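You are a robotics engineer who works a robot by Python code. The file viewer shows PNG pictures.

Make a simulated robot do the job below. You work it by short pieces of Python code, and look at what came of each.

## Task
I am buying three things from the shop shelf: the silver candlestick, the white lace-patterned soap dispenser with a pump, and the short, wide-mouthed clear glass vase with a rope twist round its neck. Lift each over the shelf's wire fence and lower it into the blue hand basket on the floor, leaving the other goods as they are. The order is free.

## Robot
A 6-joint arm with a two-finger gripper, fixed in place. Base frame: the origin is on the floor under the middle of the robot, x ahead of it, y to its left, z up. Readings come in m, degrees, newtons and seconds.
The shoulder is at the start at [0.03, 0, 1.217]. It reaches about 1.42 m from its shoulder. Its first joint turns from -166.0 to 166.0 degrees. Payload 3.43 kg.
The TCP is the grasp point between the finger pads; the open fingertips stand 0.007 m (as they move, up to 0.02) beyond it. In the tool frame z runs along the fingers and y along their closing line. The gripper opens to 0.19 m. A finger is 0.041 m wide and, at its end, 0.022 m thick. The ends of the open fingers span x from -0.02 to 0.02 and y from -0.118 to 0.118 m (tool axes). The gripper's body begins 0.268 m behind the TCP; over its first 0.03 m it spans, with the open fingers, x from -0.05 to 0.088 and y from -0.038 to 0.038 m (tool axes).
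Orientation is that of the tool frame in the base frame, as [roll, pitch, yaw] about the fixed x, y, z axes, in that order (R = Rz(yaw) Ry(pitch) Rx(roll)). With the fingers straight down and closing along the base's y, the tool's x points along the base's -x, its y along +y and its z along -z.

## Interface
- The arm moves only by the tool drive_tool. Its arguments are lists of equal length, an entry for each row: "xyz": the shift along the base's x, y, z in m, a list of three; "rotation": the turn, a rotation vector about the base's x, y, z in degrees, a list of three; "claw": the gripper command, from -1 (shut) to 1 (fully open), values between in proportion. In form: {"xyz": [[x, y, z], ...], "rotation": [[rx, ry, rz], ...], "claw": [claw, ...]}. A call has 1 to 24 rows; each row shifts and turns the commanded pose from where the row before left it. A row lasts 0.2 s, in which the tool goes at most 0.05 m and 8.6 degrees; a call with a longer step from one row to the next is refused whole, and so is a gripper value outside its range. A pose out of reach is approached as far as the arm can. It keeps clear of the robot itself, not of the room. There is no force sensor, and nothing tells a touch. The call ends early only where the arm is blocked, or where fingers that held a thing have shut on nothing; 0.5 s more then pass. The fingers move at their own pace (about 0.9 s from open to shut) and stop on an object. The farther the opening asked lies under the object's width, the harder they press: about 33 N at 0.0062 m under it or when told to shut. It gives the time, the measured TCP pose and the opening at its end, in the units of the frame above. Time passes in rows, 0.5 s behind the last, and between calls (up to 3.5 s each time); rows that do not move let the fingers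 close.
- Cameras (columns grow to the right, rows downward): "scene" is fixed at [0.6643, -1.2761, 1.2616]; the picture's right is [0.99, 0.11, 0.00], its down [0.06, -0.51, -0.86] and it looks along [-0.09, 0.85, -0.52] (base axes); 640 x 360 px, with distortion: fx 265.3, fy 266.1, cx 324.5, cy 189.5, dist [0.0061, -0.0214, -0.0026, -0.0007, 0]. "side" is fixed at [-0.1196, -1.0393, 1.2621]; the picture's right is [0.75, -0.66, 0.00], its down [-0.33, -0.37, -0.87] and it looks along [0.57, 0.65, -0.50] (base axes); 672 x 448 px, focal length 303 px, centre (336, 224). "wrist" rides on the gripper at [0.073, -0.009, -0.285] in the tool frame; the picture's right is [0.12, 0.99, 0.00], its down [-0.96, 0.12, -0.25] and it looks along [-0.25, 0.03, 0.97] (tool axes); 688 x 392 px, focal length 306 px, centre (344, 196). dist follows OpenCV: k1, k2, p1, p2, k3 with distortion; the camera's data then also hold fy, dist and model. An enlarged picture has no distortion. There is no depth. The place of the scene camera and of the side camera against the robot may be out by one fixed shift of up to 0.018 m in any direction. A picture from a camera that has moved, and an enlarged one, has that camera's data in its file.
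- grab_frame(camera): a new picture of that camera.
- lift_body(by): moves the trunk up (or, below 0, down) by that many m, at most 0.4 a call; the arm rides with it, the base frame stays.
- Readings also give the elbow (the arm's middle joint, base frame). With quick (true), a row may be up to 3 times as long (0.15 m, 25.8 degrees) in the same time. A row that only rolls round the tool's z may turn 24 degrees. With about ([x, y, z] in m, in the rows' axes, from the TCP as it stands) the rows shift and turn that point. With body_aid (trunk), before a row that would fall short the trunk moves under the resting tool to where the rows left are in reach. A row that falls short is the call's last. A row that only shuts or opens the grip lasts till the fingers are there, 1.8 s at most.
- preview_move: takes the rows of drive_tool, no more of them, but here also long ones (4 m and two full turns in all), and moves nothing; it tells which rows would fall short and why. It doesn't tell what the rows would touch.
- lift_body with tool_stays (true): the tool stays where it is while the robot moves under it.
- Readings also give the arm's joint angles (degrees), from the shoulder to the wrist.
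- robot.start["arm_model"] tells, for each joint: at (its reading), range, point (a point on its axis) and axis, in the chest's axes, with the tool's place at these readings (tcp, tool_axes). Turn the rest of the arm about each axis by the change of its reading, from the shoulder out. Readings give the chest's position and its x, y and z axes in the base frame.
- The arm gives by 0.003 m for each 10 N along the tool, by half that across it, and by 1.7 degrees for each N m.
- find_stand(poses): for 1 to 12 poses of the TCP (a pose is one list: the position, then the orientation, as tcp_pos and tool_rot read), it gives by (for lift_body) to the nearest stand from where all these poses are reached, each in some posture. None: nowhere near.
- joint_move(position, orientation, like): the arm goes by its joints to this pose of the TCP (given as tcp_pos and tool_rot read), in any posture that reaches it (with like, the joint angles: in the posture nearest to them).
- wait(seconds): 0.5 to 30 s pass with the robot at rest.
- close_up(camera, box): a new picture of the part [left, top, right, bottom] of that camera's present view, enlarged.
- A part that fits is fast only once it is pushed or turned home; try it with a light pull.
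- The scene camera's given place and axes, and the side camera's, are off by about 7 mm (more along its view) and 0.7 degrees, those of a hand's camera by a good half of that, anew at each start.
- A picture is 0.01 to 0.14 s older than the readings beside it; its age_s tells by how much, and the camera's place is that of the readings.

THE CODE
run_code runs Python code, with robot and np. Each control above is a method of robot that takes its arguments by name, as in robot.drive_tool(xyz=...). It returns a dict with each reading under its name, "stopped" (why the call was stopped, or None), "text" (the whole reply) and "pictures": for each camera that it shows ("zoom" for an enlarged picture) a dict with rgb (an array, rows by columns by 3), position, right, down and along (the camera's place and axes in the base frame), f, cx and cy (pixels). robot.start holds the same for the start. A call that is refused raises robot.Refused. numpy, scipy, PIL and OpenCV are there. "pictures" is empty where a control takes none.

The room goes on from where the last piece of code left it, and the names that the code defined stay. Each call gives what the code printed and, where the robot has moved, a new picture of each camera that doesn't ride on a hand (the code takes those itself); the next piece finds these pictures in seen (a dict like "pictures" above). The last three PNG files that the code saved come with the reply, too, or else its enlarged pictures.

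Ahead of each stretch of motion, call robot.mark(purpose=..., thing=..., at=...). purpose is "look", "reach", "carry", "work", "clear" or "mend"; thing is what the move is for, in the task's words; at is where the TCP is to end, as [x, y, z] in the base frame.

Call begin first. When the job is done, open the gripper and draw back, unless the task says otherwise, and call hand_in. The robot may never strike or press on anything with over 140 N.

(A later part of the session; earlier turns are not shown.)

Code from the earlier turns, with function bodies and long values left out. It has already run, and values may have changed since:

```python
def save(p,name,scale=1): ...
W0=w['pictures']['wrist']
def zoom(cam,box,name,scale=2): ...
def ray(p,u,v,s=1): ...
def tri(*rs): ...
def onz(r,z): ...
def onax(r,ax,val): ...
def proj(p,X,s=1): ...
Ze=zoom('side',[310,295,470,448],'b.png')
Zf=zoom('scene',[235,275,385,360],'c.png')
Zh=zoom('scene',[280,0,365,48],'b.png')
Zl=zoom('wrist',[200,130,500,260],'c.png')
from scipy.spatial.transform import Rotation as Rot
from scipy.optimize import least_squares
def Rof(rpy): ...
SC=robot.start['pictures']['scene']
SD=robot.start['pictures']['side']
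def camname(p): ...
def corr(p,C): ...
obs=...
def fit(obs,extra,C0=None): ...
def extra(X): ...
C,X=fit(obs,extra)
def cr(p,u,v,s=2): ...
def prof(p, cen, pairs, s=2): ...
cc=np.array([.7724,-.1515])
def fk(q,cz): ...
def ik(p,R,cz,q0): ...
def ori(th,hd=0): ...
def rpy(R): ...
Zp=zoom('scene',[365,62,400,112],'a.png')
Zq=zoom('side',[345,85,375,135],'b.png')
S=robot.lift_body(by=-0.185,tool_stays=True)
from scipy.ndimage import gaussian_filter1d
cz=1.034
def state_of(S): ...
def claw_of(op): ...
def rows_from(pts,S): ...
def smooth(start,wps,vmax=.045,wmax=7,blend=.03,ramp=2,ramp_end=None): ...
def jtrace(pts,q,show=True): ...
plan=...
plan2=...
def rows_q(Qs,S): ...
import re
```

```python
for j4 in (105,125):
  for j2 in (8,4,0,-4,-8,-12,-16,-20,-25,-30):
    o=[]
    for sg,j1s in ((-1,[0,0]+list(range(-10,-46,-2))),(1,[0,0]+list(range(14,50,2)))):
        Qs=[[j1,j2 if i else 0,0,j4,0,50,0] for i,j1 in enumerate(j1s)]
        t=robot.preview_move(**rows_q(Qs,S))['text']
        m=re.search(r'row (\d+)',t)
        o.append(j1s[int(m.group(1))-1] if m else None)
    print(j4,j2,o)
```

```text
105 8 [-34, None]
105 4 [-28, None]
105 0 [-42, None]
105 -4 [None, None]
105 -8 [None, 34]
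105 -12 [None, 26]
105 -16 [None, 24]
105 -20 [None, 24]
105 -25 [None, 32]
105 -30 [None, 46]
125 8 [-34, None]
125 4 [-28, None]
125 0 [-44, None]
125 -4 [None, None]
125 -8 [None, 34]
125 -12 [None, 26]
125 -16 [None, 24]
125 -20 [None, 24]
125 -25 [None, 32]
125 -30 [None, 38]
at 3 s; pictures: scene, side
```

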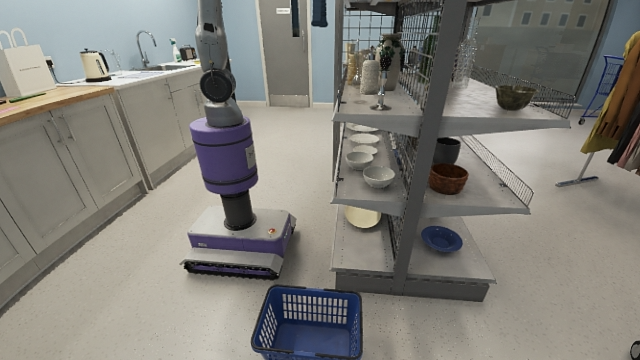

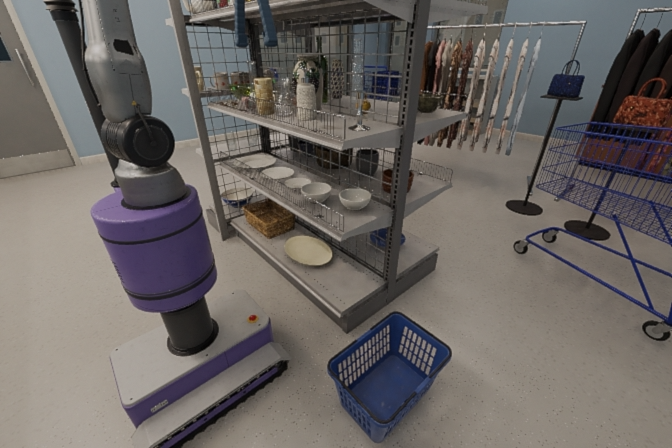

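```python
def gpts(op):
    P=[]
    for a in np.linspace(-.02,.268,20):
        yo=np.interp(a,[0,.13,.268],[op/2+.023,max(op/2+.015,.045),.038])
        P+=[[sx*.02,sy*yo,-a] for sx in(-1,1) for sy in(-1,1)]
    for a in (.268,.283,.298,.315):
        P+=[[x,y,-a] for x in(-.05,0,.088) for y in(-.038,0,.038)]
    for a in np.linspace(.30,.46,9):
        P+=[[.06*np.cos(t),.06*np.sin(t),-a] for t in np.linspace(0,2*np.pi,16,endpoint=False)]
    return np.array(P)
boxes={'upper':([.578,-.27,1.385],[1,.98,1.43]),'upfence':([.60,-.27,1.43],[1,.98,1.8]),'shelf':([.58,-.27,.94],[1,.98,.98]),'fence':([.602,-.25,.98],[.61,.98,1.06]),'lower':([.58,-.29,0],[1,.98,.94]),
'rimN':([.305,-.76,.15],[.327,-.445,.237]),'rimF':([.735,-.76,.15],[.76,-.445,.237]),'rimL':([.305,-.468,.15],[.76,-.445,.237]),'rimR':([.305,-.76,.15],[.76,-.739,.237])}
def clear(pts):
    out={}
    for i,w in enumerate(pts):
        P=gpts(w[5])@ori(w[3],w[4]).T+np.array(w[:3])
        for k,(lo,hi) in boxes.items():
            d=np.linalg.norm(np.maximum(0,np.maximum(lo-P,P-hi)),axis=1).min()
            if d<.12 and d<out.get(k,(9,0))[0]: out[k]=(round(float(d),3),i)
    return out
def prev(pts,S):
    pts=np.array(pts)
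    idx=np.unique(np.round(np.linspace(0,len(pts)-1,min(24,len(pts)))).astype(int))
    return robot.preview_move(**rows_from(pts[idx],S))['text']
st=np.r_[state_of(S),.19]
A1=smooth(st,[[.535,-.04,1.22,60,-6,.12],[.62,-.119,1.175,42,-11.5,.085],[.70,-.1357,1.13,40,-11.5,.085]])
G1=[.7727,-.1505,1.086,40,-11.5,.085]
A2=smooth(A1[-1],[G1],vmax=.03)
g=.0
C1=smooth(G1[:5]+[g],[[.77,-.15,1.13,40,-11.5,g],[.70,-.145,1.205,40,-15,g],[.60,-.16,1.205,40,-24,g],[.535,-.215,1.19,40,-32,g],[.55,-.33,1.14,40,-40,g],[.61,-.42,1.07,40,-33,g],[.64,-.52,.93,40,-10,g],[.64,-.59,.65,40,10,g],[.64,-.585,.42,40,11,g]],blend=.02)
D1=smooth(C1[-1],[[.645,-.565,.25,40,11,g],[.646,-.56,.11,40,11,g]])
Q=jtrace(np.r_[A1,A2,C1,D1],S['joint angles'])
print(len(A1),len(A2),len(C1),len(D1),clear(np.r_[A1,A2,C1,D1]))
print(prev(np.r_[A1,A2],S)); print(prev(np.r_[A1[::4],C1,D1[::3],D1[-1:]],S))
```

```text
[0.498, 0.107, 1.268, 87.815, -0.419, 0.185] [-13.  -0.  86.  -1.  92.  14.] 
[0.504, 0.085, 1.261, 83.646, -1.255, 0.175] [-11.  -4.  91.  -1.  87.  13.] 
[0.512, 0.052, 1.25, 77.392, -2.51, 0.161] [-8. -8. 97. -2. 78. 11.] 
[0.52, 0.019, 1.239, 71.138, -3.766, 0.146] [ -4. -12. 104.  -3.  69.   9.] 
[0.53, -0.014, 1.228, 64.89, -5.053, 0.132] [ -0. -15. 110.  -3.  60.   6.] 
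[0.545, -0.045, 1.216, 58.685, -6.528, 0.118] [  4. -18. 117.  -2.  50.   4.] 
[0.57, -0.073, 1.201, 52.576, -8.277, 0.106] [  7. -18. 122.  -1.  39.   2.] 
[0.599, -0.098, 1.186, 46.856, -10.002, 0.095] [ 10. -17. 127.  -1.  27.   1.] 
[0.63, -0.117, 1.169, 42.696, -11.169, 0.087] [ 11. -14. 130.  -1.  17.   1.] 
[0.665, -0.128, 1.15, 40.943, -11.478, 0.085] [ 11. -10. 131.  -1.  10.   1.] 
[0.688, -0.133, 1.137, 40.298, -11.498, 0.085] [ 11.  -7. 131.  -1.   7.   1.] 
[0.7, -0.136, 1.13, 40.0, -11.5, 0.085] [ 11.  -6. 131.  -1.   5.   1.] 
[0.708, -0.137, 1.125, 40.0, -11.5, 0.085] [ 11.  -5. 130.  -1.   4.   1.] 
[0.724, -0.141, 1.115, 40.0, -11.5, 0.085] [ 11.  -2. 130.  -2.   3.   2.] 
[0.748, -0.146, 1.101, 40.0, -11.5, 0.085] [ 11.   1. 128.  -7.   1.   7.] 
[0.765, -0.149, 1.091, 40.0, -11.5, 0.085] [ 11.   3. 127.  11.  -0. -11.] 
[0.773, -0.15, 1.086, 40.0, -11.5, 0.085] [ 11.   4. 127.   5.  -1.  -5.] 
[0.771, -0.15, 1.1, 40.0, -11.521, 0.0] [ 11.   3. 126.  -5.   1.   5.] 
[0.765, -0.15, 1.129, 40.0, -11.788, 0.0] [ 11.   1. 124.  -4.   5.   5.] 
[0.739, -0.148, 1.163, 40.0, -13.065, 0.0] [ 11.  -3. 123. -10.  10.  12.] 
[0.707, -0.146, 1.194, 40.0, -14.765, 0.0] [ 10.  -8. 123. -14.  15.  17.] 
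[0.666, -0.15, 1.205, 40.0, -18.064, 0.0] [  9. -12. 126. -23.  18.  28.] 
[0.623, -0.157, 1.205, 40.0, -21.962, 0.0] [  7. -16. 129. -32.  21.  40.] 
[0.584, -0.175, 1.201, 40.0, -26.056, 0.0] [  7. -19. 131. -37.  24.  47.] 
[0.551, -0.203, 1.193, 40.0, -30.124, 0.0] [ 10. -21. 134. -40.  24.  50.] 
[0.539, -0.241, 1.179, 40.0, -33.759, 0.0] [ 15. -20. 135. -42.  22.  52.] 
[0.544, -0.281, 1.161, 40.0, -36.563, 0.0] [ 19. -17. 136. -46.  18.  56.] 
[0.55, -0.32, 1.143, 40.0, -38.892, 0.0] [ 24. -14. 136. -53.  15.  62.] 
[0.566, -0.354, 1.121, 40.0, -38.105, 0.0] [ 29.  -9. 135. -59.   8.  65.] 
[0.586, -0.384, 1.098, 40.0, -35.771, 0.0] [ 34.  -4. 135. -94.   2.  95.] 
[0.605, -0.414, 1.073, 40.0, -33.001, 0.0] [ 38.   1. 133. -45.  -5.  42.] 
[0.616, -0.441, 1.04, 40.0, -28.083, 0.0] [ 44.   6. 132. -59. -14.  48.] 
[0.624, -0.466, 1.005, 40.0, -22.351, 0.0] [ 49.  12. 131. -67. -22.  47.] 
[0.631, -0.491, 0.97, 40.0, -16.605, 0.0] [ 53.  18. 128. -73. -29.  45.] 
[0.638, -0.515, 0.934, 40.0, -11.138, 0.0] [ 57.  24. 123. -79. -34.  44.] 
[0.64, -0.529, 0.893, 40.0, -7.374, 0.0] [ 59.  29. 121. -81. -37.  40.] 
[0.64, -0.54, 0.851, 40.0, -4.334, 0.0] [ 60.  34. 119. -82. -40.  36.] 
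[0.64, -0.55, 0.808, 40.0, -1.309, 0.0] [ 62.  39. 116. -83. -42.  33.] 
[0.64, -0.561, 0.766, 40.0, 1.716, 0.0] [ 63.  44. 112. -86. -44.  31.] 
[0.64, -0.572, 0.724, 40.0, 4.74, 0.0] [ 64.  49. 108. -89. -45.  29.] 
[0.64, -0.582, 0.681, 40.0, 7.737, 0.0] [ 65.  54. 104. -92. -47.  29.] 
[0.64, -0.589, 0.638, 40.0, 9.826, 0.0] [ 65.  59. 100. -94. -48.  28.] 
[0.64, -0.589, 0.595, 40.0, 10.24, 0.0] [ 65.  63.  98. -92. -48.  25.] 
[0.64, -0.588, 0.551, 40.0, 10.431, 0.0] [ 65.  67.  96. -90. -48.  22.] 
[0.64, -0.587, 0.507, 40.0, 10.621, 0.0] [ 65.  71.  94. -89. -48.  20.] 
[0.64, -0.586, 0.464, 40.0, 10.81, 0.0] [ 65.  75.  91. -88. -48.  19.] 
[0.64, -0.585, 0.435, 40.0, 10.937, 0.0] [ 65.  78.  88. -88. -48.  18.] 
[0.64, -0.585, 0.42, 40.0, 11.0, 0.0] [ 65.  80.  87. -88. -48.  17.] 
[0.64, -0.583, 0.405, 40.0, 11.0, 0.0] [ 65.  81.  86. -87. -48.  17.] 
[0.641, -0.58, 0.376, 40.0, 11.0, 0.0] [ 65.  84.  84. -87. -48.  16.] 
[0.643, -0.575, 0.332, 40.0, 11.0, 0.0] [ 65.  88.  80. -86. -48.  15.] 
[0.644, -0.57, 0.288, 40.0, 11.0, 0.0] [ 64.  92.  76. -85. -48.  15.] 
[0.645, -0.565, 0.243, 40.0, 11.0, 0.0] [ 64.  97.  71. -86. -48.  16.] 
[0.645, -0.563, 0.199, 40.0, 11.0, 0.0] [ 64. 102.  64. -87. -48.  18.] 
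[0.646, -0.562, 0.154, 40.0, 11.0, 0.0] [ 64. 107.  57. -89. -48.  21.] 
[0.646, -0.561, 0.125, 40.0, 11.0, 0.0] [ 64. 111.  50. -91. -48.  24.] 
[0.646, -0.56, 0.11, 40.0, 11.0, 0.0] [ 64. 114.  47. -92. -48.  26.] 
12 5 31 9 {'upper': (0.011, 19), 'upfence': (0.053, 0), 'fence': (0.076, 9), 'shelf': (0.078, 16), 'lower': (0.118, 16), 'rimF': (0.057, 54), 'rimL': (0.065, 56), 'rimN': (0.021, 56), 'rimR': (0.085, 56)}
every row is in reach
would fall short: row 9, 10, 11, 12, 13, 14, 15, 16, 17, 18, 19, 20, 21, 22, 23, 24 (row 9: the arm would meet the robot's body; short by 0.017 m and 1.0 degrees; another posture of the arm reaches the last pose; with body_aid the robot looks for a place from which the rows are in reach)
at 3 s; pictures: scene, side
```

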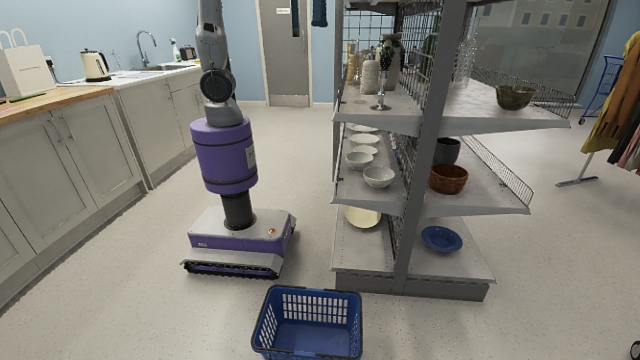

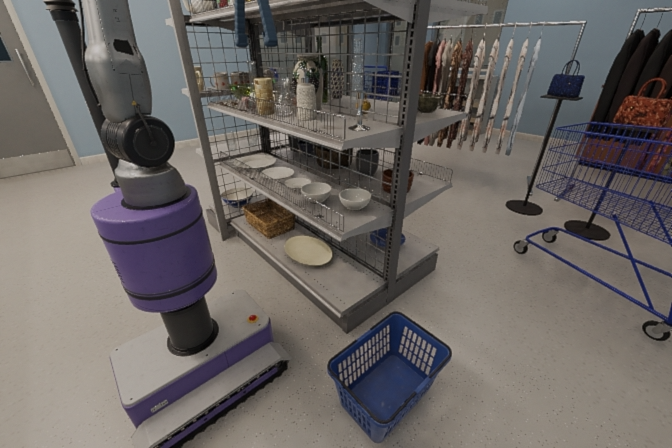

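```python
def go(pts,**kw):
    global S
    pts=np.array(pts)
    assert len(pts)<=24
    S=robot.drive_tool(**rows_from(pts,S),**kw)
    print(S['text']); print('err',(state_of(S)-pts[-1][:5]).round(4))
    return S['stopped'] is None
A1=smooth(st,[[.535,-.04,1.22,60,-3,.12],[.61,-.125,1.18,42,-7,.085],[.695,-.1425,1.13,40,-6,.085]])
G1=[.7727,-.1505,1.086,40,-5,.085]
A2=smooth(A1[-1],[G1],vmax=.03)
Q=jtrace(np.r_[A1,A2],S['joint angles'])
t=prev(np.r_[A1,A2],S);print(t,clear(np.r_[A1,A2]))
if t.startswith('every'):
    robot.mark(purpose='reach',thing='silver candlestick',at=G1[:3])
    go(A1)
    W1=robot.grab_frame(camera='wrist')['pictures']['wrist'];save(W1,'a.png',2)
    Z1=zoom('scene',[230,0,430,120],'b.png');Z2=zoom('side',[200,0,420,146],'c.png')
```

```text
[0.498, 0.106, 1.268, 87.788, -0.212, 0.185] [-13.  -1.  86.  -1.  92.  13.] 
[0.504, 0.084, 1.261, 83.563, -0.636, 0.175] [-11.  -4.  91.  -1.  86.  12.] 
[0.512, 0.051, 1.25, 77.225, -1.272, 0.16] [-8. -8. 98. -2. 78.  9.] 
[0.521, 0.017, 1.239, 70.888, -1.909, 0.145] [ -4. -12. 104.  -2.  69.   6.] 
[0.53, -0.016, 1.228, 64.555, -2.591, 0.131] [  1. -16. 111.  -1.  59.   1.] 
[0.545, -0.048, 1.216, 58.255, -3.52, 0.117] [  7. -18. 117.   2.  49.  -4.] 
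[0.569, -0.078, 1.202, 52.026, -4.779, 0.105] [ 11. -18. 123.   6.  38. -10.] 
[0.595, -0.105, 1.188, 46.22, -6.014, 0.093] [ 15. -18. 128.  14.  27. -19.] 
[0.626, -0.125, 1.17, 42.332, -6.599, 0.087] [ 17. -15. 131.  25.  18. -31.] 
[0.66, -0.135, 1.15, 40.855, -6.397, 0.085] [ 17. -10. 131.  39.  13. -45.] 
[0.683, -0.14, 1.137, 40.275, -6.136, 0.085] [ 17.  -7. 131.  51.  11. -57.] 
[0.695, -0.142, 1.13, 40.0, -6.0, 0.085] [ 17.  -6. 131.  58.  10. -65.] 
[0.704, -0.143, 1.125, 40.0, -5.889, 0.085] [ 17.  -5. 130.  62.  10. -69.] 
[0.721, -0.145, 1.115, 40.0, -5.667, 0.085] [ 17.  -2. 130.  69.   9. -76.] 
[0.747, -0.148, 1.101, 40.0, -5.333, 0.085] [ 16.   1. 128.  81.   9. -88.] 
[0.764, -0.15, 1.091, 40.0, -5.111, 0.085] [ 16.   3. 127.  89.   8. -96.] 
[0.773, -0.15, 1.086, 40.0, -5.0, 0.085] [  16.    5.  126.   92.    8. -100.] 
every row is in reach {'upper': (0.043, 16), 'upfence': (0.053, 0), 'fence': (0.077, 9), 'shelf': (0.078, 16), 'lower': (0.118, 16)}
time: 6.8
tcp_pos: [0.6952, -0.1422, 1.1328]
tool_rot: [-179.9, 49.8, 174.1]
opening: 0.086
joint angles: [17.3, -5.9, 0.0, 130.2, 53.4, 10.7, -60.3]
elbow: [0.0168, 0.005, 1.6087]
joints allow a turn about the tool's z of: [240.0, -120.0]
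trunk travel left (down, up): [-0.009, 0.431]
chest position: [0.0007, 0.0, 1.0338]
chest axes: [[1.0, -0.0001, -0.0002], [0.0001, 1.0, 0.0], [0.0002, 0.0, 1.0]]
err [0.0002 0.0003 0.0028 0.1999 0.0236]
at 7 s; pictures: scene, side, a.png, b.png, c.png
```

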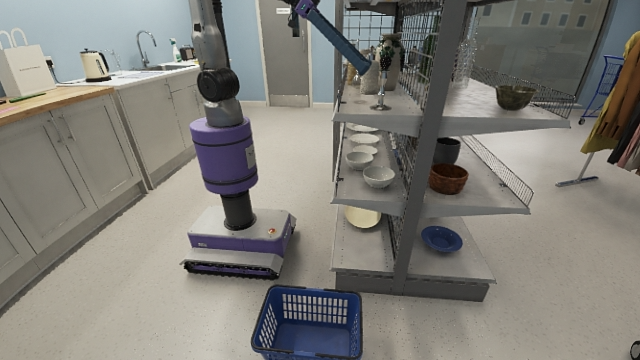

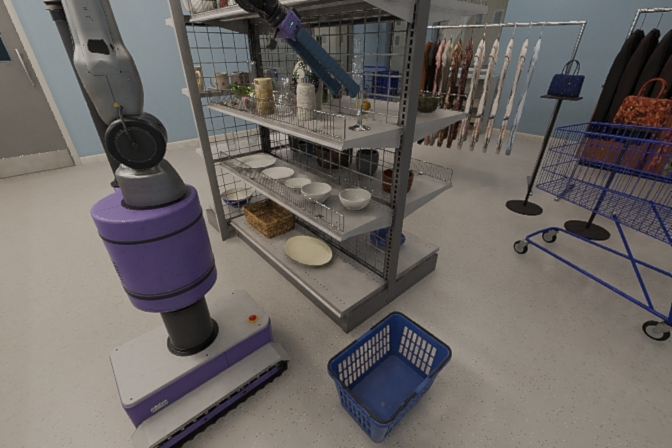

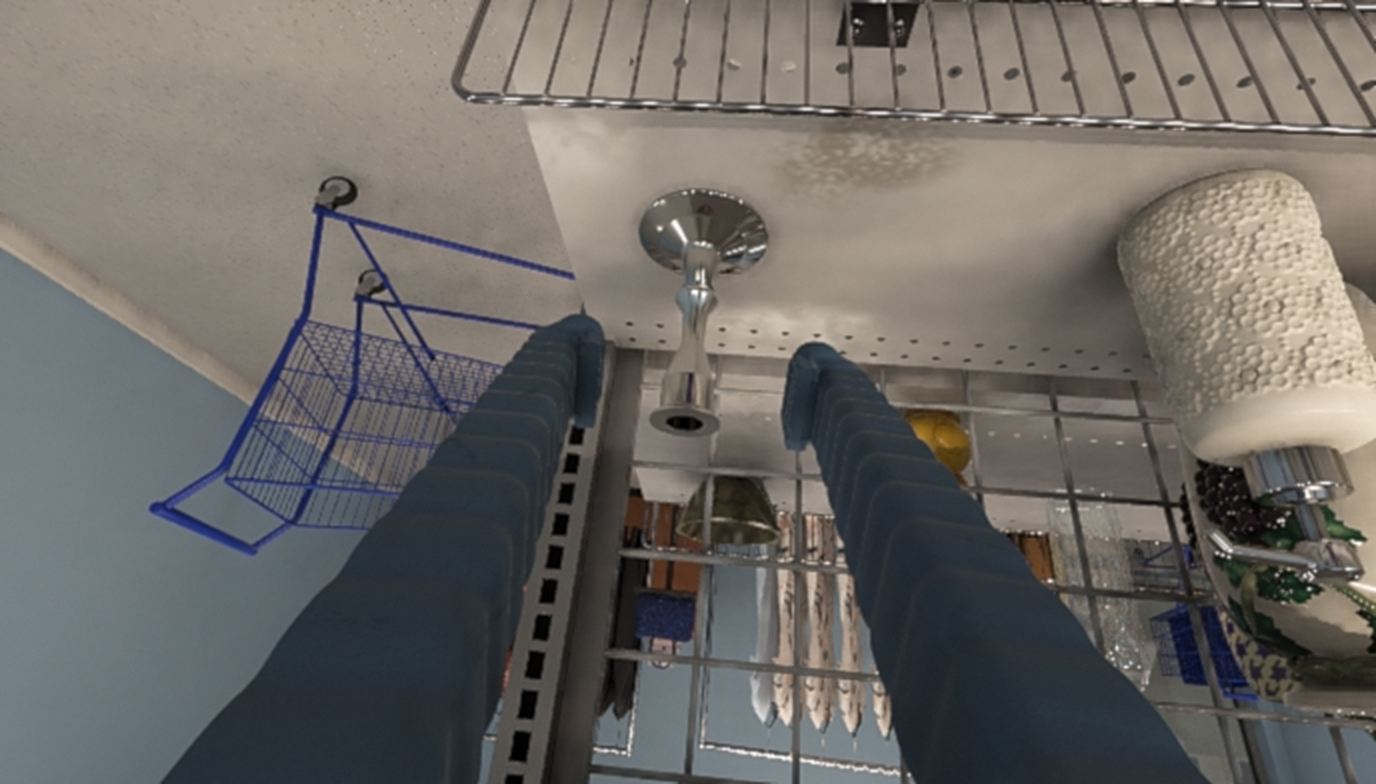

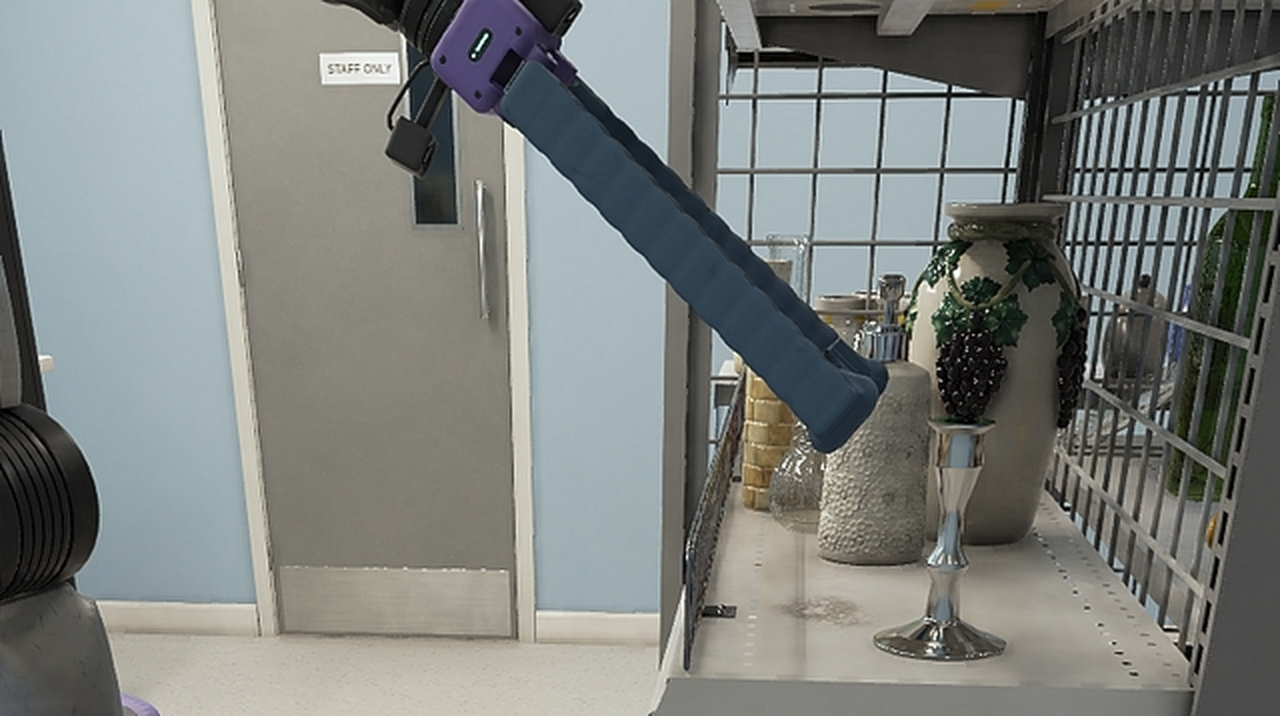

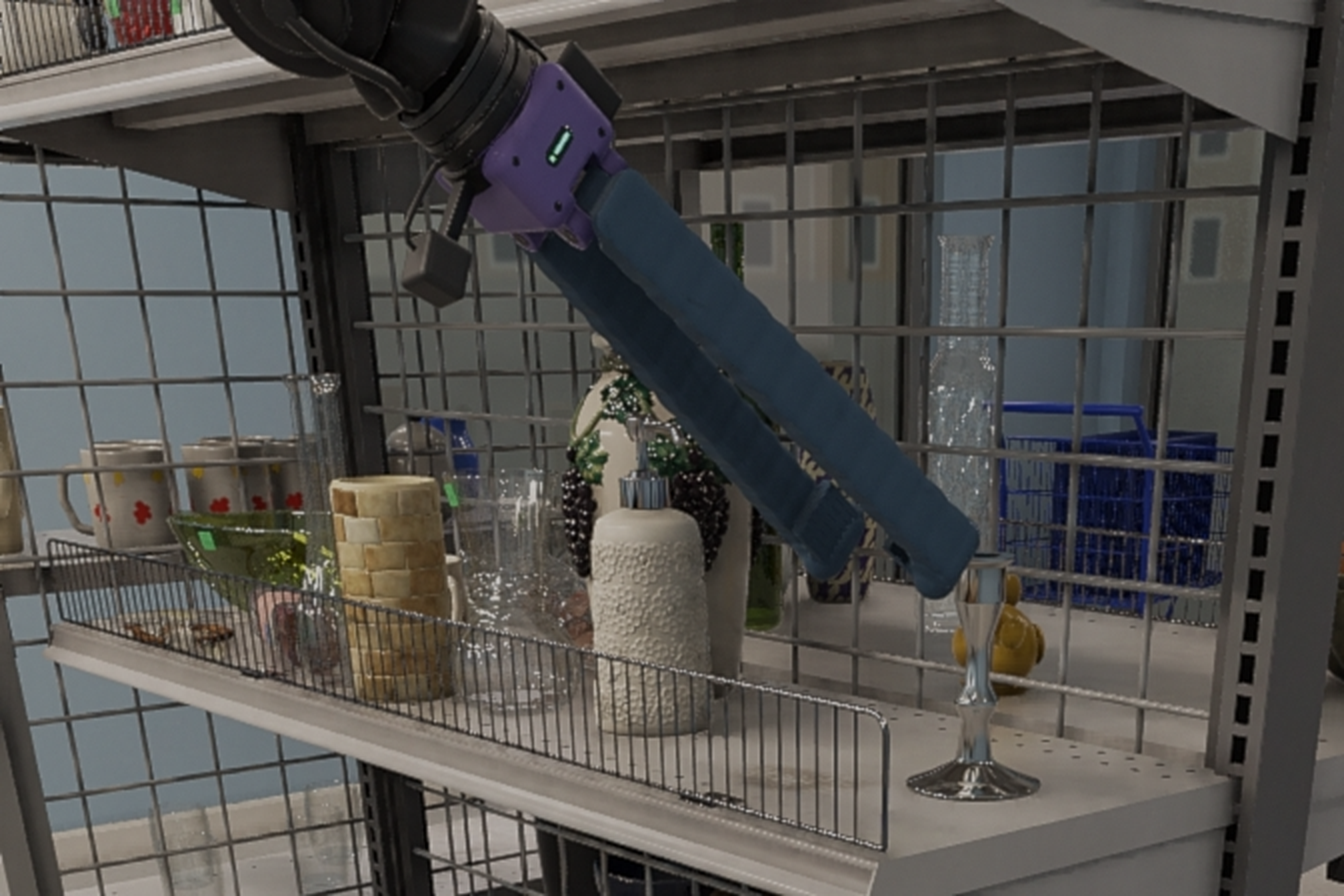

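```python
r=robot.grab_frame(camera='wrist'); print({k:v for k,v in r.items() if k!='pictures'}); print(r['pictures']['wrist']['position'],W1['position'])
Z3=zoom('wrist',[280,80,420,235],'a.png')
Z4=zoom('scene',[345,45,385,80],'b.png')
Z5=zoom('side',[235,0,310,50],'c.png')
print('cand top',proj(corr(W1,C),[.7727,-.1505,1.1207],2),'base',proj(corr(W1,C),[.7727,-.1505,.982],2),'pump',proj(corr(W1,C),X['pump'],2))
def tool_pt(p,u,v,y=0):
    R=Rof(S['tool_rot']);o,d=cr(p,u,v);o=R.T@(o-np.array(S['tcp_pos']));d=R.T@d
    return (o+d*(y-o[1])/d[1]).round(4)
for uv,y in [((420,176),-.009),((386,153),-.009),((581,8),0),((828,453),-.054),((878,392),-.054),((840,338),.043)]: print(uv,tool_pt(Z1,*uv,y))
for uv,y in [((572,42),0),((622,98),0),((478,5),0),((530,42),0),((441,306),-.02)]: print(uv,tool_pt(Z2,*uv,y))
```

```text
{'stopped': None, 'text': 'taken', 'taken': ''}
[ 0.4317 -0.1237  1.2598] [ 0.4317 -0.1237  1.2598]
cand top [[678.66115959 425.87908033]] base [[698.02463973 242.67119051]] pump [[1318.49732982  578.05333083]]
(420, 176) [ 0.0828 -0.009  -0.2877]
(386, 153) [ 0.0873 -0.009  -0.3122]
(581, 8) [-0.0492  0.     -0.2648]
(828, 453) [ 0.021  -0.054   0.0156]
(878, 392) [-0.0239 -0.054   0.014 ]
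(840, 338) [-0.0196  0.043  -0.0254]
(572, 42) [-0.0554  0.     -0.2974]
(622, 98) [-0.0562  0.     -0.2635]
(478, 5) [-0.0324  0.     -0.3421]
(530, 42) [-0.0396  0.     -0.314 ]
(441, 306) [ 0.0885 -0.02   -0.2949]
at 7 s; pictures: a.png, b.png, c.png
```

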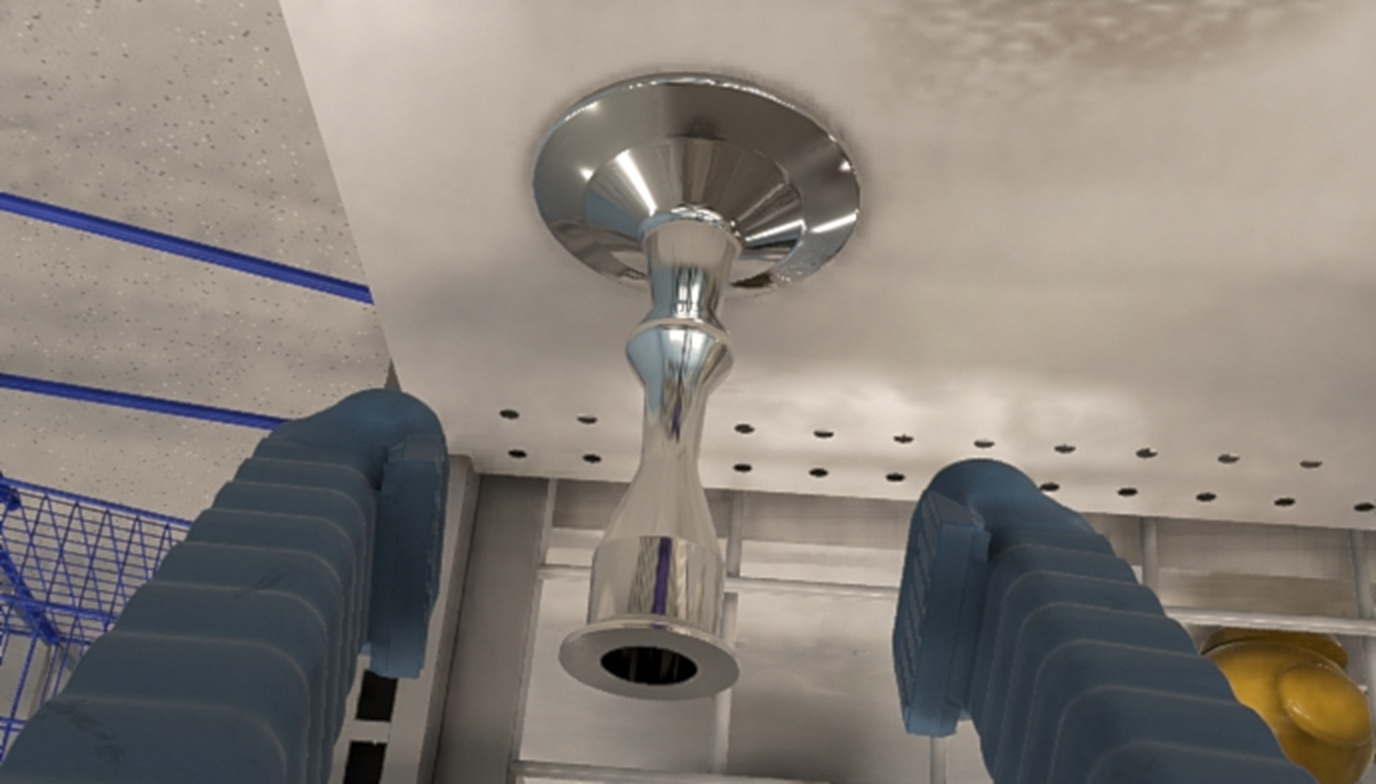

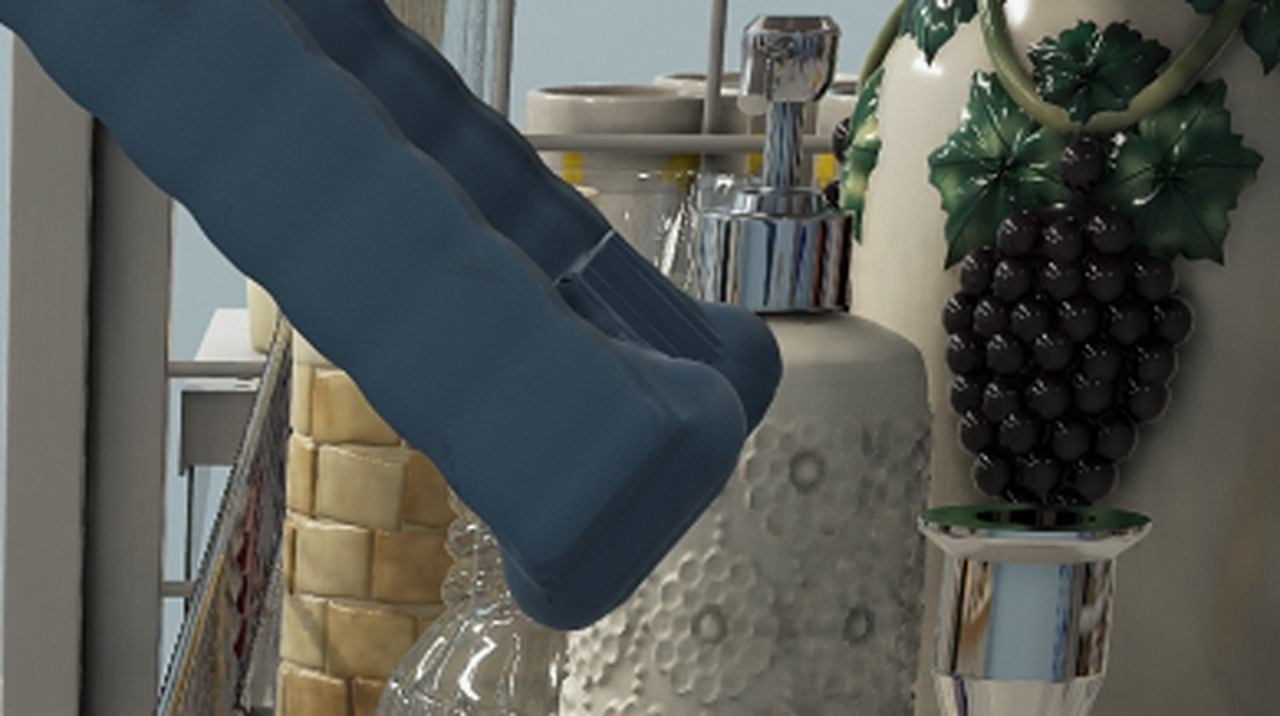

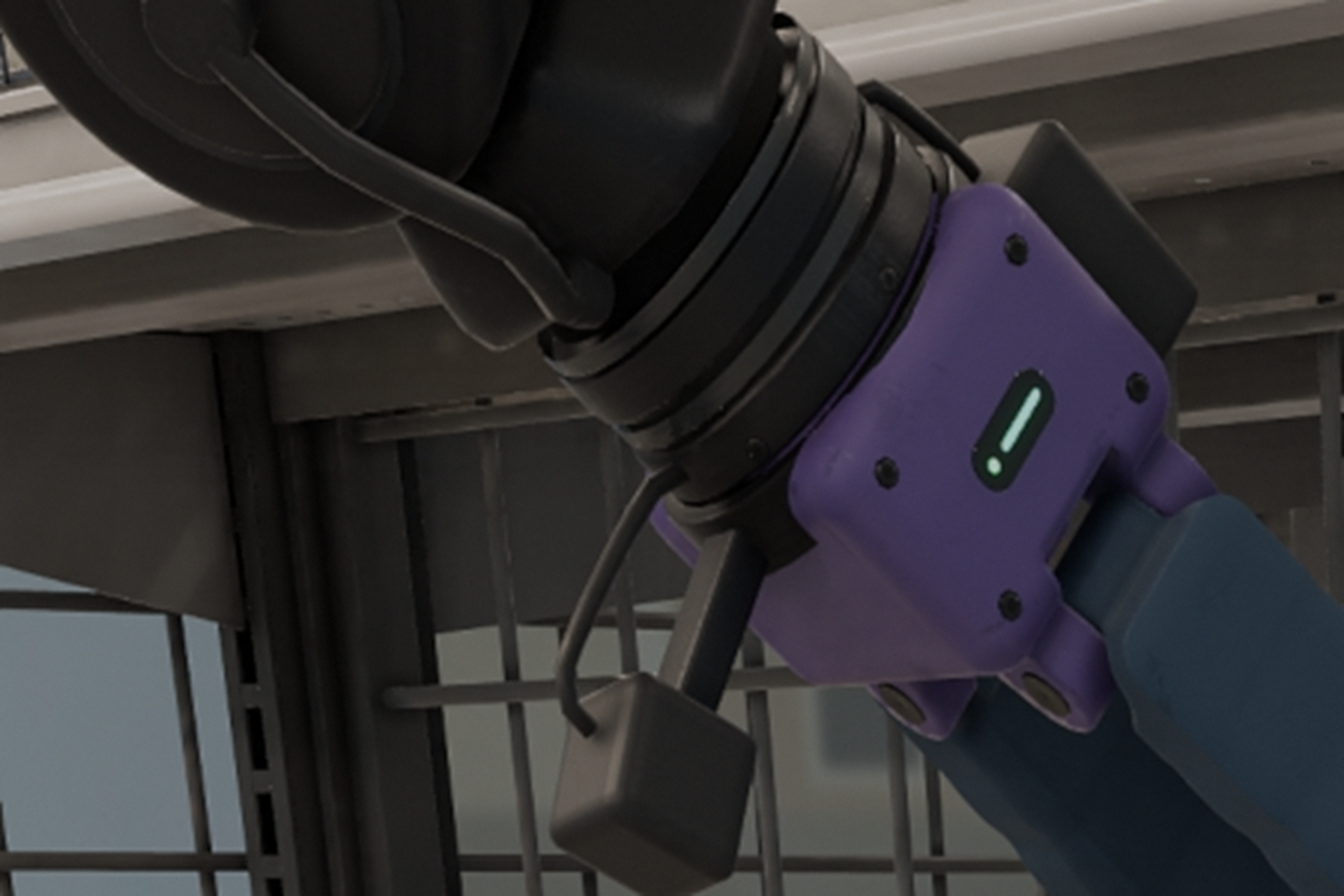

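```python
obs['ctop']=[(Zp,665,120),(Zq,682,104),(Z3,649,665)]
obs['cknob']=[(Zp,628,464),(Zq,668,536),(Z3,680,352)]
obs['cbase']=[(Zp,610,655),(Zq,661,773),(Z3,696,190)]
obs['spout'].append((W1,1214,533))
obs['padR']=[(Zl,186,463),(Zh,631,217)]
obs['p1L']=[(Z3,908,735),(Z4,611,231)]
obs['p1R']=[(Z3,419,676),(Z4,566,281)]
S1=dict(S)
def extra2(X):
    r=extra(X)
    R=Rof(robot.start['tool_rot']);p=np.array(robot.start['tcp_pos'])
    a=R.T@(X['padL']-p);b=R.T@(X['padR']-p)
    r+=[(a[0]-b[0])/.001,(a[1]+b[1])/.002,(a[2]-b[2])/.001]
    R=Rof(S1['tool_rot']);p=np.array(S1['tcp_pos'])
    c=R.T@(X['p1L']-p);d=R.T@(X['p1R']-p)
    r+=[(c[0]-d[0])/.001,(c[1]+d[1])/.002,(c[2]-d[2])/.001,(c[0]-a[0])/.001]
    return r
C,X=fit(obs,extra2)
R=Rof(S1['tool_rot']);p=np.array(S1['tcp_pos']);print(R.T@(X['p1L']-p),R.T@(X['p1R']-p))
R=Rof(robot.start['tool_rot']);p=np.array(robot.start['tcp_pos']);print(R.T@(X['padL']-p),R.T@(X['padR']-p))
for W,SS in ((W0,robot.start),(W1,S1)):
    R=Rof(SS['tool_rot']);print(R.T@(W['position']-np.array(SS['tcp_pos'])),R.T@W['along'],R.T@W['right'])
```

```text
cost 29.137225283222218
[[ -4.58  -0.34  30.97   0.49   0.05   0.24]
 [-12.74  -0.53  21.07   0.04  -0.14   0.12]
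 [ -1.83   4.22  11.64   0.15   0.03   0.22]] [-0.0026  0.017  -0.008 ]
pump [0.7312 0.1514 1.1866] [[0.2, -0.2], [-0.0, 0.5], [-2.1, 1.1]]
spout [0.7225 0.0934 1.1736] [[-0.7, -1.1], [0.3, -0.1], [-0.4, -0.1]]
collar [0.7315 0.1509 1.15  ] [[-0.4, 0.6], [-0.1, 0.4], [-0.8, 0.2]]
tag [0.6568 0.2847 1.1345] [[3.4, -1.2], [0.3, -0.8], [0.7, 0.0]]
ftc [ 0.6019 -0.2379  1.0581] [[-1.7, -1.6], [0.1, 3.7], [-0.5, 0.5]]
fbc [ 0.6019 -0.2407  0.985 ] [[-0.3, 1.5], [0.4, -1.0], [-0.2, 0.0]]
ctop [ 0.7662 -0.1494  1.1196] [[-1.4, -0.2], [2.1, 1.7], [0.2, 0.3]]
h1 [ 0.4857 -0.4518  0.2447] [[-0.1, -2.6], [-0.4, 1.2], [0.0, -0.3]]
h2 [ 0.5677 -0.452   0.2448] [[0.3, 1.2], [0.7, -1.0], [0.0, -0.3]]
h3 [ 0.4854 -0.737   0.2447] [[0.3, -1.9], [-1.0, 1.0], [0.7, -0.2]]
h4 [ 0.5674 -0.7372  0.2448] [[0.0, 0.7], [0.3, -0.5], [-0.1, 0.2]]
estop [ 0.2244 -0.0799  0.2563] [[-0.1, -0.4], [0.2, 0.5], [0.0, -0.2]]
s1 [ 0.2291 -0.1273  0.2481] [[-0.3, 0.1], [0.7, -0.4], [-0.4, -0.2]]
s2 [0.2291 0.127  0.2481] [[-0.4, 0.5], [0.3, -0.5], [-0.1, 0.3]]
s3 [ 0.0062 -0.1274  0.2483] [[-0.4, 0.5], [0.9, -0.1]]
fl [0.4952 0.2242 1.2624] [[0.5, 0.8], [-0.1, -2.3]]
fr [0.4948 0.0118 1.262 ] [[-0.3, -0.5], [0.9, -0.4]]
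stain [ 0.4816 -0.6138  0.018 ] [[0.4, -0.1], [0.3, -0.5]]
padL [0.5136 0.2051 1.3037] [[-2.6, 0.1], [-0.5, -0.5], [-0.0, -0.0]]
padL2 [0.4782 0.2051 1.303 ] [[2.0, -0.2], [0.1, -0.2]]
cknob [ 0.766  -0.1494  1.0338] [[-0.3, 0.4], [0.8, -1.0], [0.1, -0.1]]
cbase [ 0.7658 -0.1494  0.9826] [[-2.8, 1.4], [-1.3, 3.6], [-0.1, 2.1]]
padR [0.5134 0.0314 1.3043] [[-0.0, -0.2], [2.1, 0.2]]
p1L [ 0.6879 -0.0994  1.1628] [[-0.1, 0.2], [-0.1, 0.8]]
p1R [ 0.6788 -0.1809  1.162 ] [[-0.1, -0.4], [2.3, -7.3]]
[-0.01535813  0.04175537 -0.02831268] [-0.01437762 -0.04019226 -0.02822869]
[-0.0180244   0.08690593 -0.0325527 ] [-0.01781366 -0.08679524 -0.0328651 ]
[ 0.071203   -0.0105971  -0.28480664] [-0.2434084   0.03109192  0.96937351] [ 0.11869964  0.99289795 -0.00204011]
[ 0.07340251 -0.00917883 -0.28360416] [-0.24417756  0.02924805  0.96934294] [0.11897722 0.99290411 0.00001104]
at 7 s; pictures: none, as the robot has not moved
```

```python
frames=[np.array(SC['position']),np.array(SD['position']),np.array(W0['position']),np.array(W1['position'])]
def camname(p):
    for i,f in enumerate(frames):
        if np.allclose(p['position'],f,atol=2e-4): return i
    return -1
def fit(obs,extra,verbose=True):
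    names=list(obs); nf=len(frames)+1; k=6*nf
    X0=np.array([tri(*[ray(p,u,v,2) for p,u,v in obs[n]])[0] for n in names])
    def res(x):
        C=x[:k].reshape(nf,6); sh=x[k:k+3]; X=dict(zip(names,x[k+3:].reshape(-1,3)))
        r=[]
        for n in names:
            for p,u,v in obs[n]:
                e=(proj(corr(p,C),X[n],2)[0]-[u,v])/(2*p['f'])
                r+=list(e/np.hypot(0.0005,1.0/(2*p['f'])))
        for i,P in enumerate((SC,SD)):
            B=np.stack([P['right'],P['down'],P['along']],1)
            r+=list((C[i,:3]-B.T@sh)/[.005,.005,.008])+list(C[i,3:]/np.radians(.5))
        r+=list(sh/.008)
        r+=list(C[-1,:3]/[.0025,.0025,.004])+list(C[-1,3:]/np.radians(.3))
        for i in range(2,nf-1):
            d=C[i]-C[-1]; r+=list(d[:3]/.002)+list(d[3:]/np.radians(.3))
        r+=extra(X)
        return np.array(r)
    s=least_squares(res,np.r_[np.zeros(k+3),X0.ravel()],x_scale=0.01)
    C=s.x[:k].reshape(nf,6); X=dict(zip(names,s.x[k+3:].reshape(-1,3)))
    print('cost',s.cost); print(np.c_[C[:,:3]*1000,np.degrees(C[:,3:])].round(2),s.x[k:k+3].round(4))
    if verbose:
        for n in names: print(n,X[n].round(4),[ (proj(corr(p,C),X[n],2)[0]-[u,v]).round(1).tolist() for p,u,v in obs[n]])
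    return C,X
obs['plinth']=[(Ze,419,229),(Zf,853,122)]
del obs['plinth']; del obs['p1R']
def extra3(X):
    r=extra(X)[:-1]
    R=Rof(robot.start['tool_rot']);p=np.array(robot.start['tcp_pos'])
    a=R.T@(X['padL']-p);b=R.T@(X['padR']-p)
    r+=[(a[0]-b[0])/.001,(a[1]+b[1])/.002,(a[2]-b[2])/.001]
    R=Rof(S1['tool_rot']);p=np.array(S1['tcp_pos'])
    c=R.T@(X['p1L']-p)
    r+=[(c[0]-a[0])/.002,(c[2]-a[2]-.0103)/.002,(c[1]-.041)/.002,(X['stain'][2]-.005)/.003]
    return r
C,X=fit(obs,extra3)
R=Rof(S1['tool_rot']);p=np.array(S1['tcp_pos']);print(R.T@(X['p1L']-p))
R=Rof(robot.start['tool_rot']);p=np.array(robot.start['tcp_pos']);print(R.T@(X['padL']-p),R.T@(X['padR']-p))
```

```text
cost 26.390320190406587
[[-3.74  6.44 16.73  0.51  0.1   0.11]
 [-9.46  5.49  8.72  0.11 -0.11  0.04]
 [-1.88  4.    5.29  0.01  0.1   0.17]
 [-1.86  4.4  10.77 -0.23 -0.26  0.29]
 [-1.42  3.19  7.14 -0.07 -0.05  0.15]] [-0.0039  0.0069 -0.0087]
pump [0.7344 0.1526 1.1884] [[0.7, -0.4], [0.1, 0.5], [-1.6, 1.1]]
spout [0.7255 0.0937 1.1752] [[-0.1, -1.0], [0.4, -0.3], [-0.4, 0.0]]
collar [0.7346 0.1521 1.1514] [[-0.2, 0.4], [-0.1, 0.3], [-0.6, 0.2]]
tag [0.6588 0.2877 1.1355] [[2.6, -1.3], [0.5, -0.9], [0.6, 0.1]]
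ftc [ 0.6038 -0.2416  1.0585] [[-1.4, -2.0], [0.0, 2.4], [-0.7, 0.6]]
fbc [ 0.6039 -0.2443  0.9842] [[-0.0, 1.7], [0.3, -1.5], [-0.1, 0.0]]
ctop [ 0.7701 -0.1512  1.1207] [[-0.6, -1.2], [1.6, 1.3], [0.2, -0.1]]
h1 [ 0.488  -0.4574  0.2343] [[-0.2, -2.1], [-0.7, 1.4], [-0.1, -0.4]]
h2 [ 0.5712 -0.4574  0.2346] [[0.2, 1.4], [0.8, -0.9], [0.1, -0.2]]
h3 [ 0.488  -0.746   0.2342] [[0.3, -1.6], [-0.9, 1.1], [0.6, -0.4]]
h4 [ 0.5711 -0.746   0.2345] [[-0.1, 0.9], [0.5, -0.5], [-0.2, 0.1]]
estop [ 0.2234 -0.0812  0.246 ] [[-0.3, -0.2], [-0.1, 0.2], [-0.1, 0.2]]
s1 [ 0.2283 -0.1291  0.2375] [[-0.5, 0.5], [0.4, -0.5], [-0.4, 0.3]]
s2 [0.2283 0.1284 0.2375] [[-0.6, 0.6], [0.3, -0.6], [-0.1, 0.6]]
s3 [ 0.0029 -0.1293  0.2375] [[-0.2, 0.5], [0.7, -0.6]]
fl [0.495  0.2256 1.2644] [[0.9, 1.6], [-0.4, -1.5]]
fr [0.4948 0.0111 1.2641] [[-0.4, 0.2], [0.8, -0.3]]
stain [ 0.4848 -0.6211  0.0047] [[0.3, -0.2], [0.2, -0.4]]
padL [0.5136 0.2067 1.3064] [[-3.0, 0.0], [-0.6, -0.3], [-0.3, 0.5]]
padL2 [0.4776 0.2067 1.3056] [[0.6, -0.1], [0.1, -0.1]]
cknob [ 0.7702 -0.1514  1.0339] [[0.9, -0.8], [1.1, -1.8], [0.1, -0.9]]
cbase [ 0.7701 -0.1514  0.9822] [[-1.3, 0.2], [-0.5, 2.6], [-0.0, 0.9]]
padR [0.5134 0.0304 1.307 ] [[-0.1, -0.3], [1.7, 0.0]]
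p1L [ 0.6906 -0.1003  1.1639] [[-0.0, 0.1], [0.3, 1.2]]
[-0.01804148  0.04115445 -0.02696209]
[-0.018061    0.08848881 -0.03524595] [-0.01787472 -0.08779797 -0.03551186]
at 7 s; pictures: none, as the robot has not moved
```

```python
G1=[.773,-.1513,1.0865,40,-5,.06]
A2=smooth(np.r_[state_of(S),.085],[G1],vmax=.028,ramp=1,ramp_end=2)
robot.mark(purpose='reach',thing='silver candlestick',at=G1[:3])
go(np.r_[A2,[G1[:5]+[0]]])
Z3=zoom('wrist',[260,60,440,240],'a.png')
Z4=zoom('scene',[340,45,420,115],'b.png')
Z5=zoom('side',[290,0,440,140],'c.png')
```

```text
time: 9.0
tcp_pos: [0.7725, -0.152, 1.0846]
tool_rot: [-180.0, 50.0, 174.8]
opening: 0.0384
joint angles: [16.2, 4.4, 0.0, 126.4, 91.8, 8.5, -99.0]
elbow: [0.1149, -0.026, 1.5994]
joints allow a turn about the tool's z of: [270.0, -80.0]
trunk travel left (down, up): [-0.009, 0.431]
chest position: [0.0012, -0.0001, 1.0338]
chest axes: [[1.0, 0.0, -0.0006], [0.0, 1.0, 0.0], [0.0006, 0.0, 1.0]]
err [-0.0005 -0.0007 -0.0019  0.     -0.2   ]
at 9 s; pictures: scene, side, a.png, b.png, c.png
```

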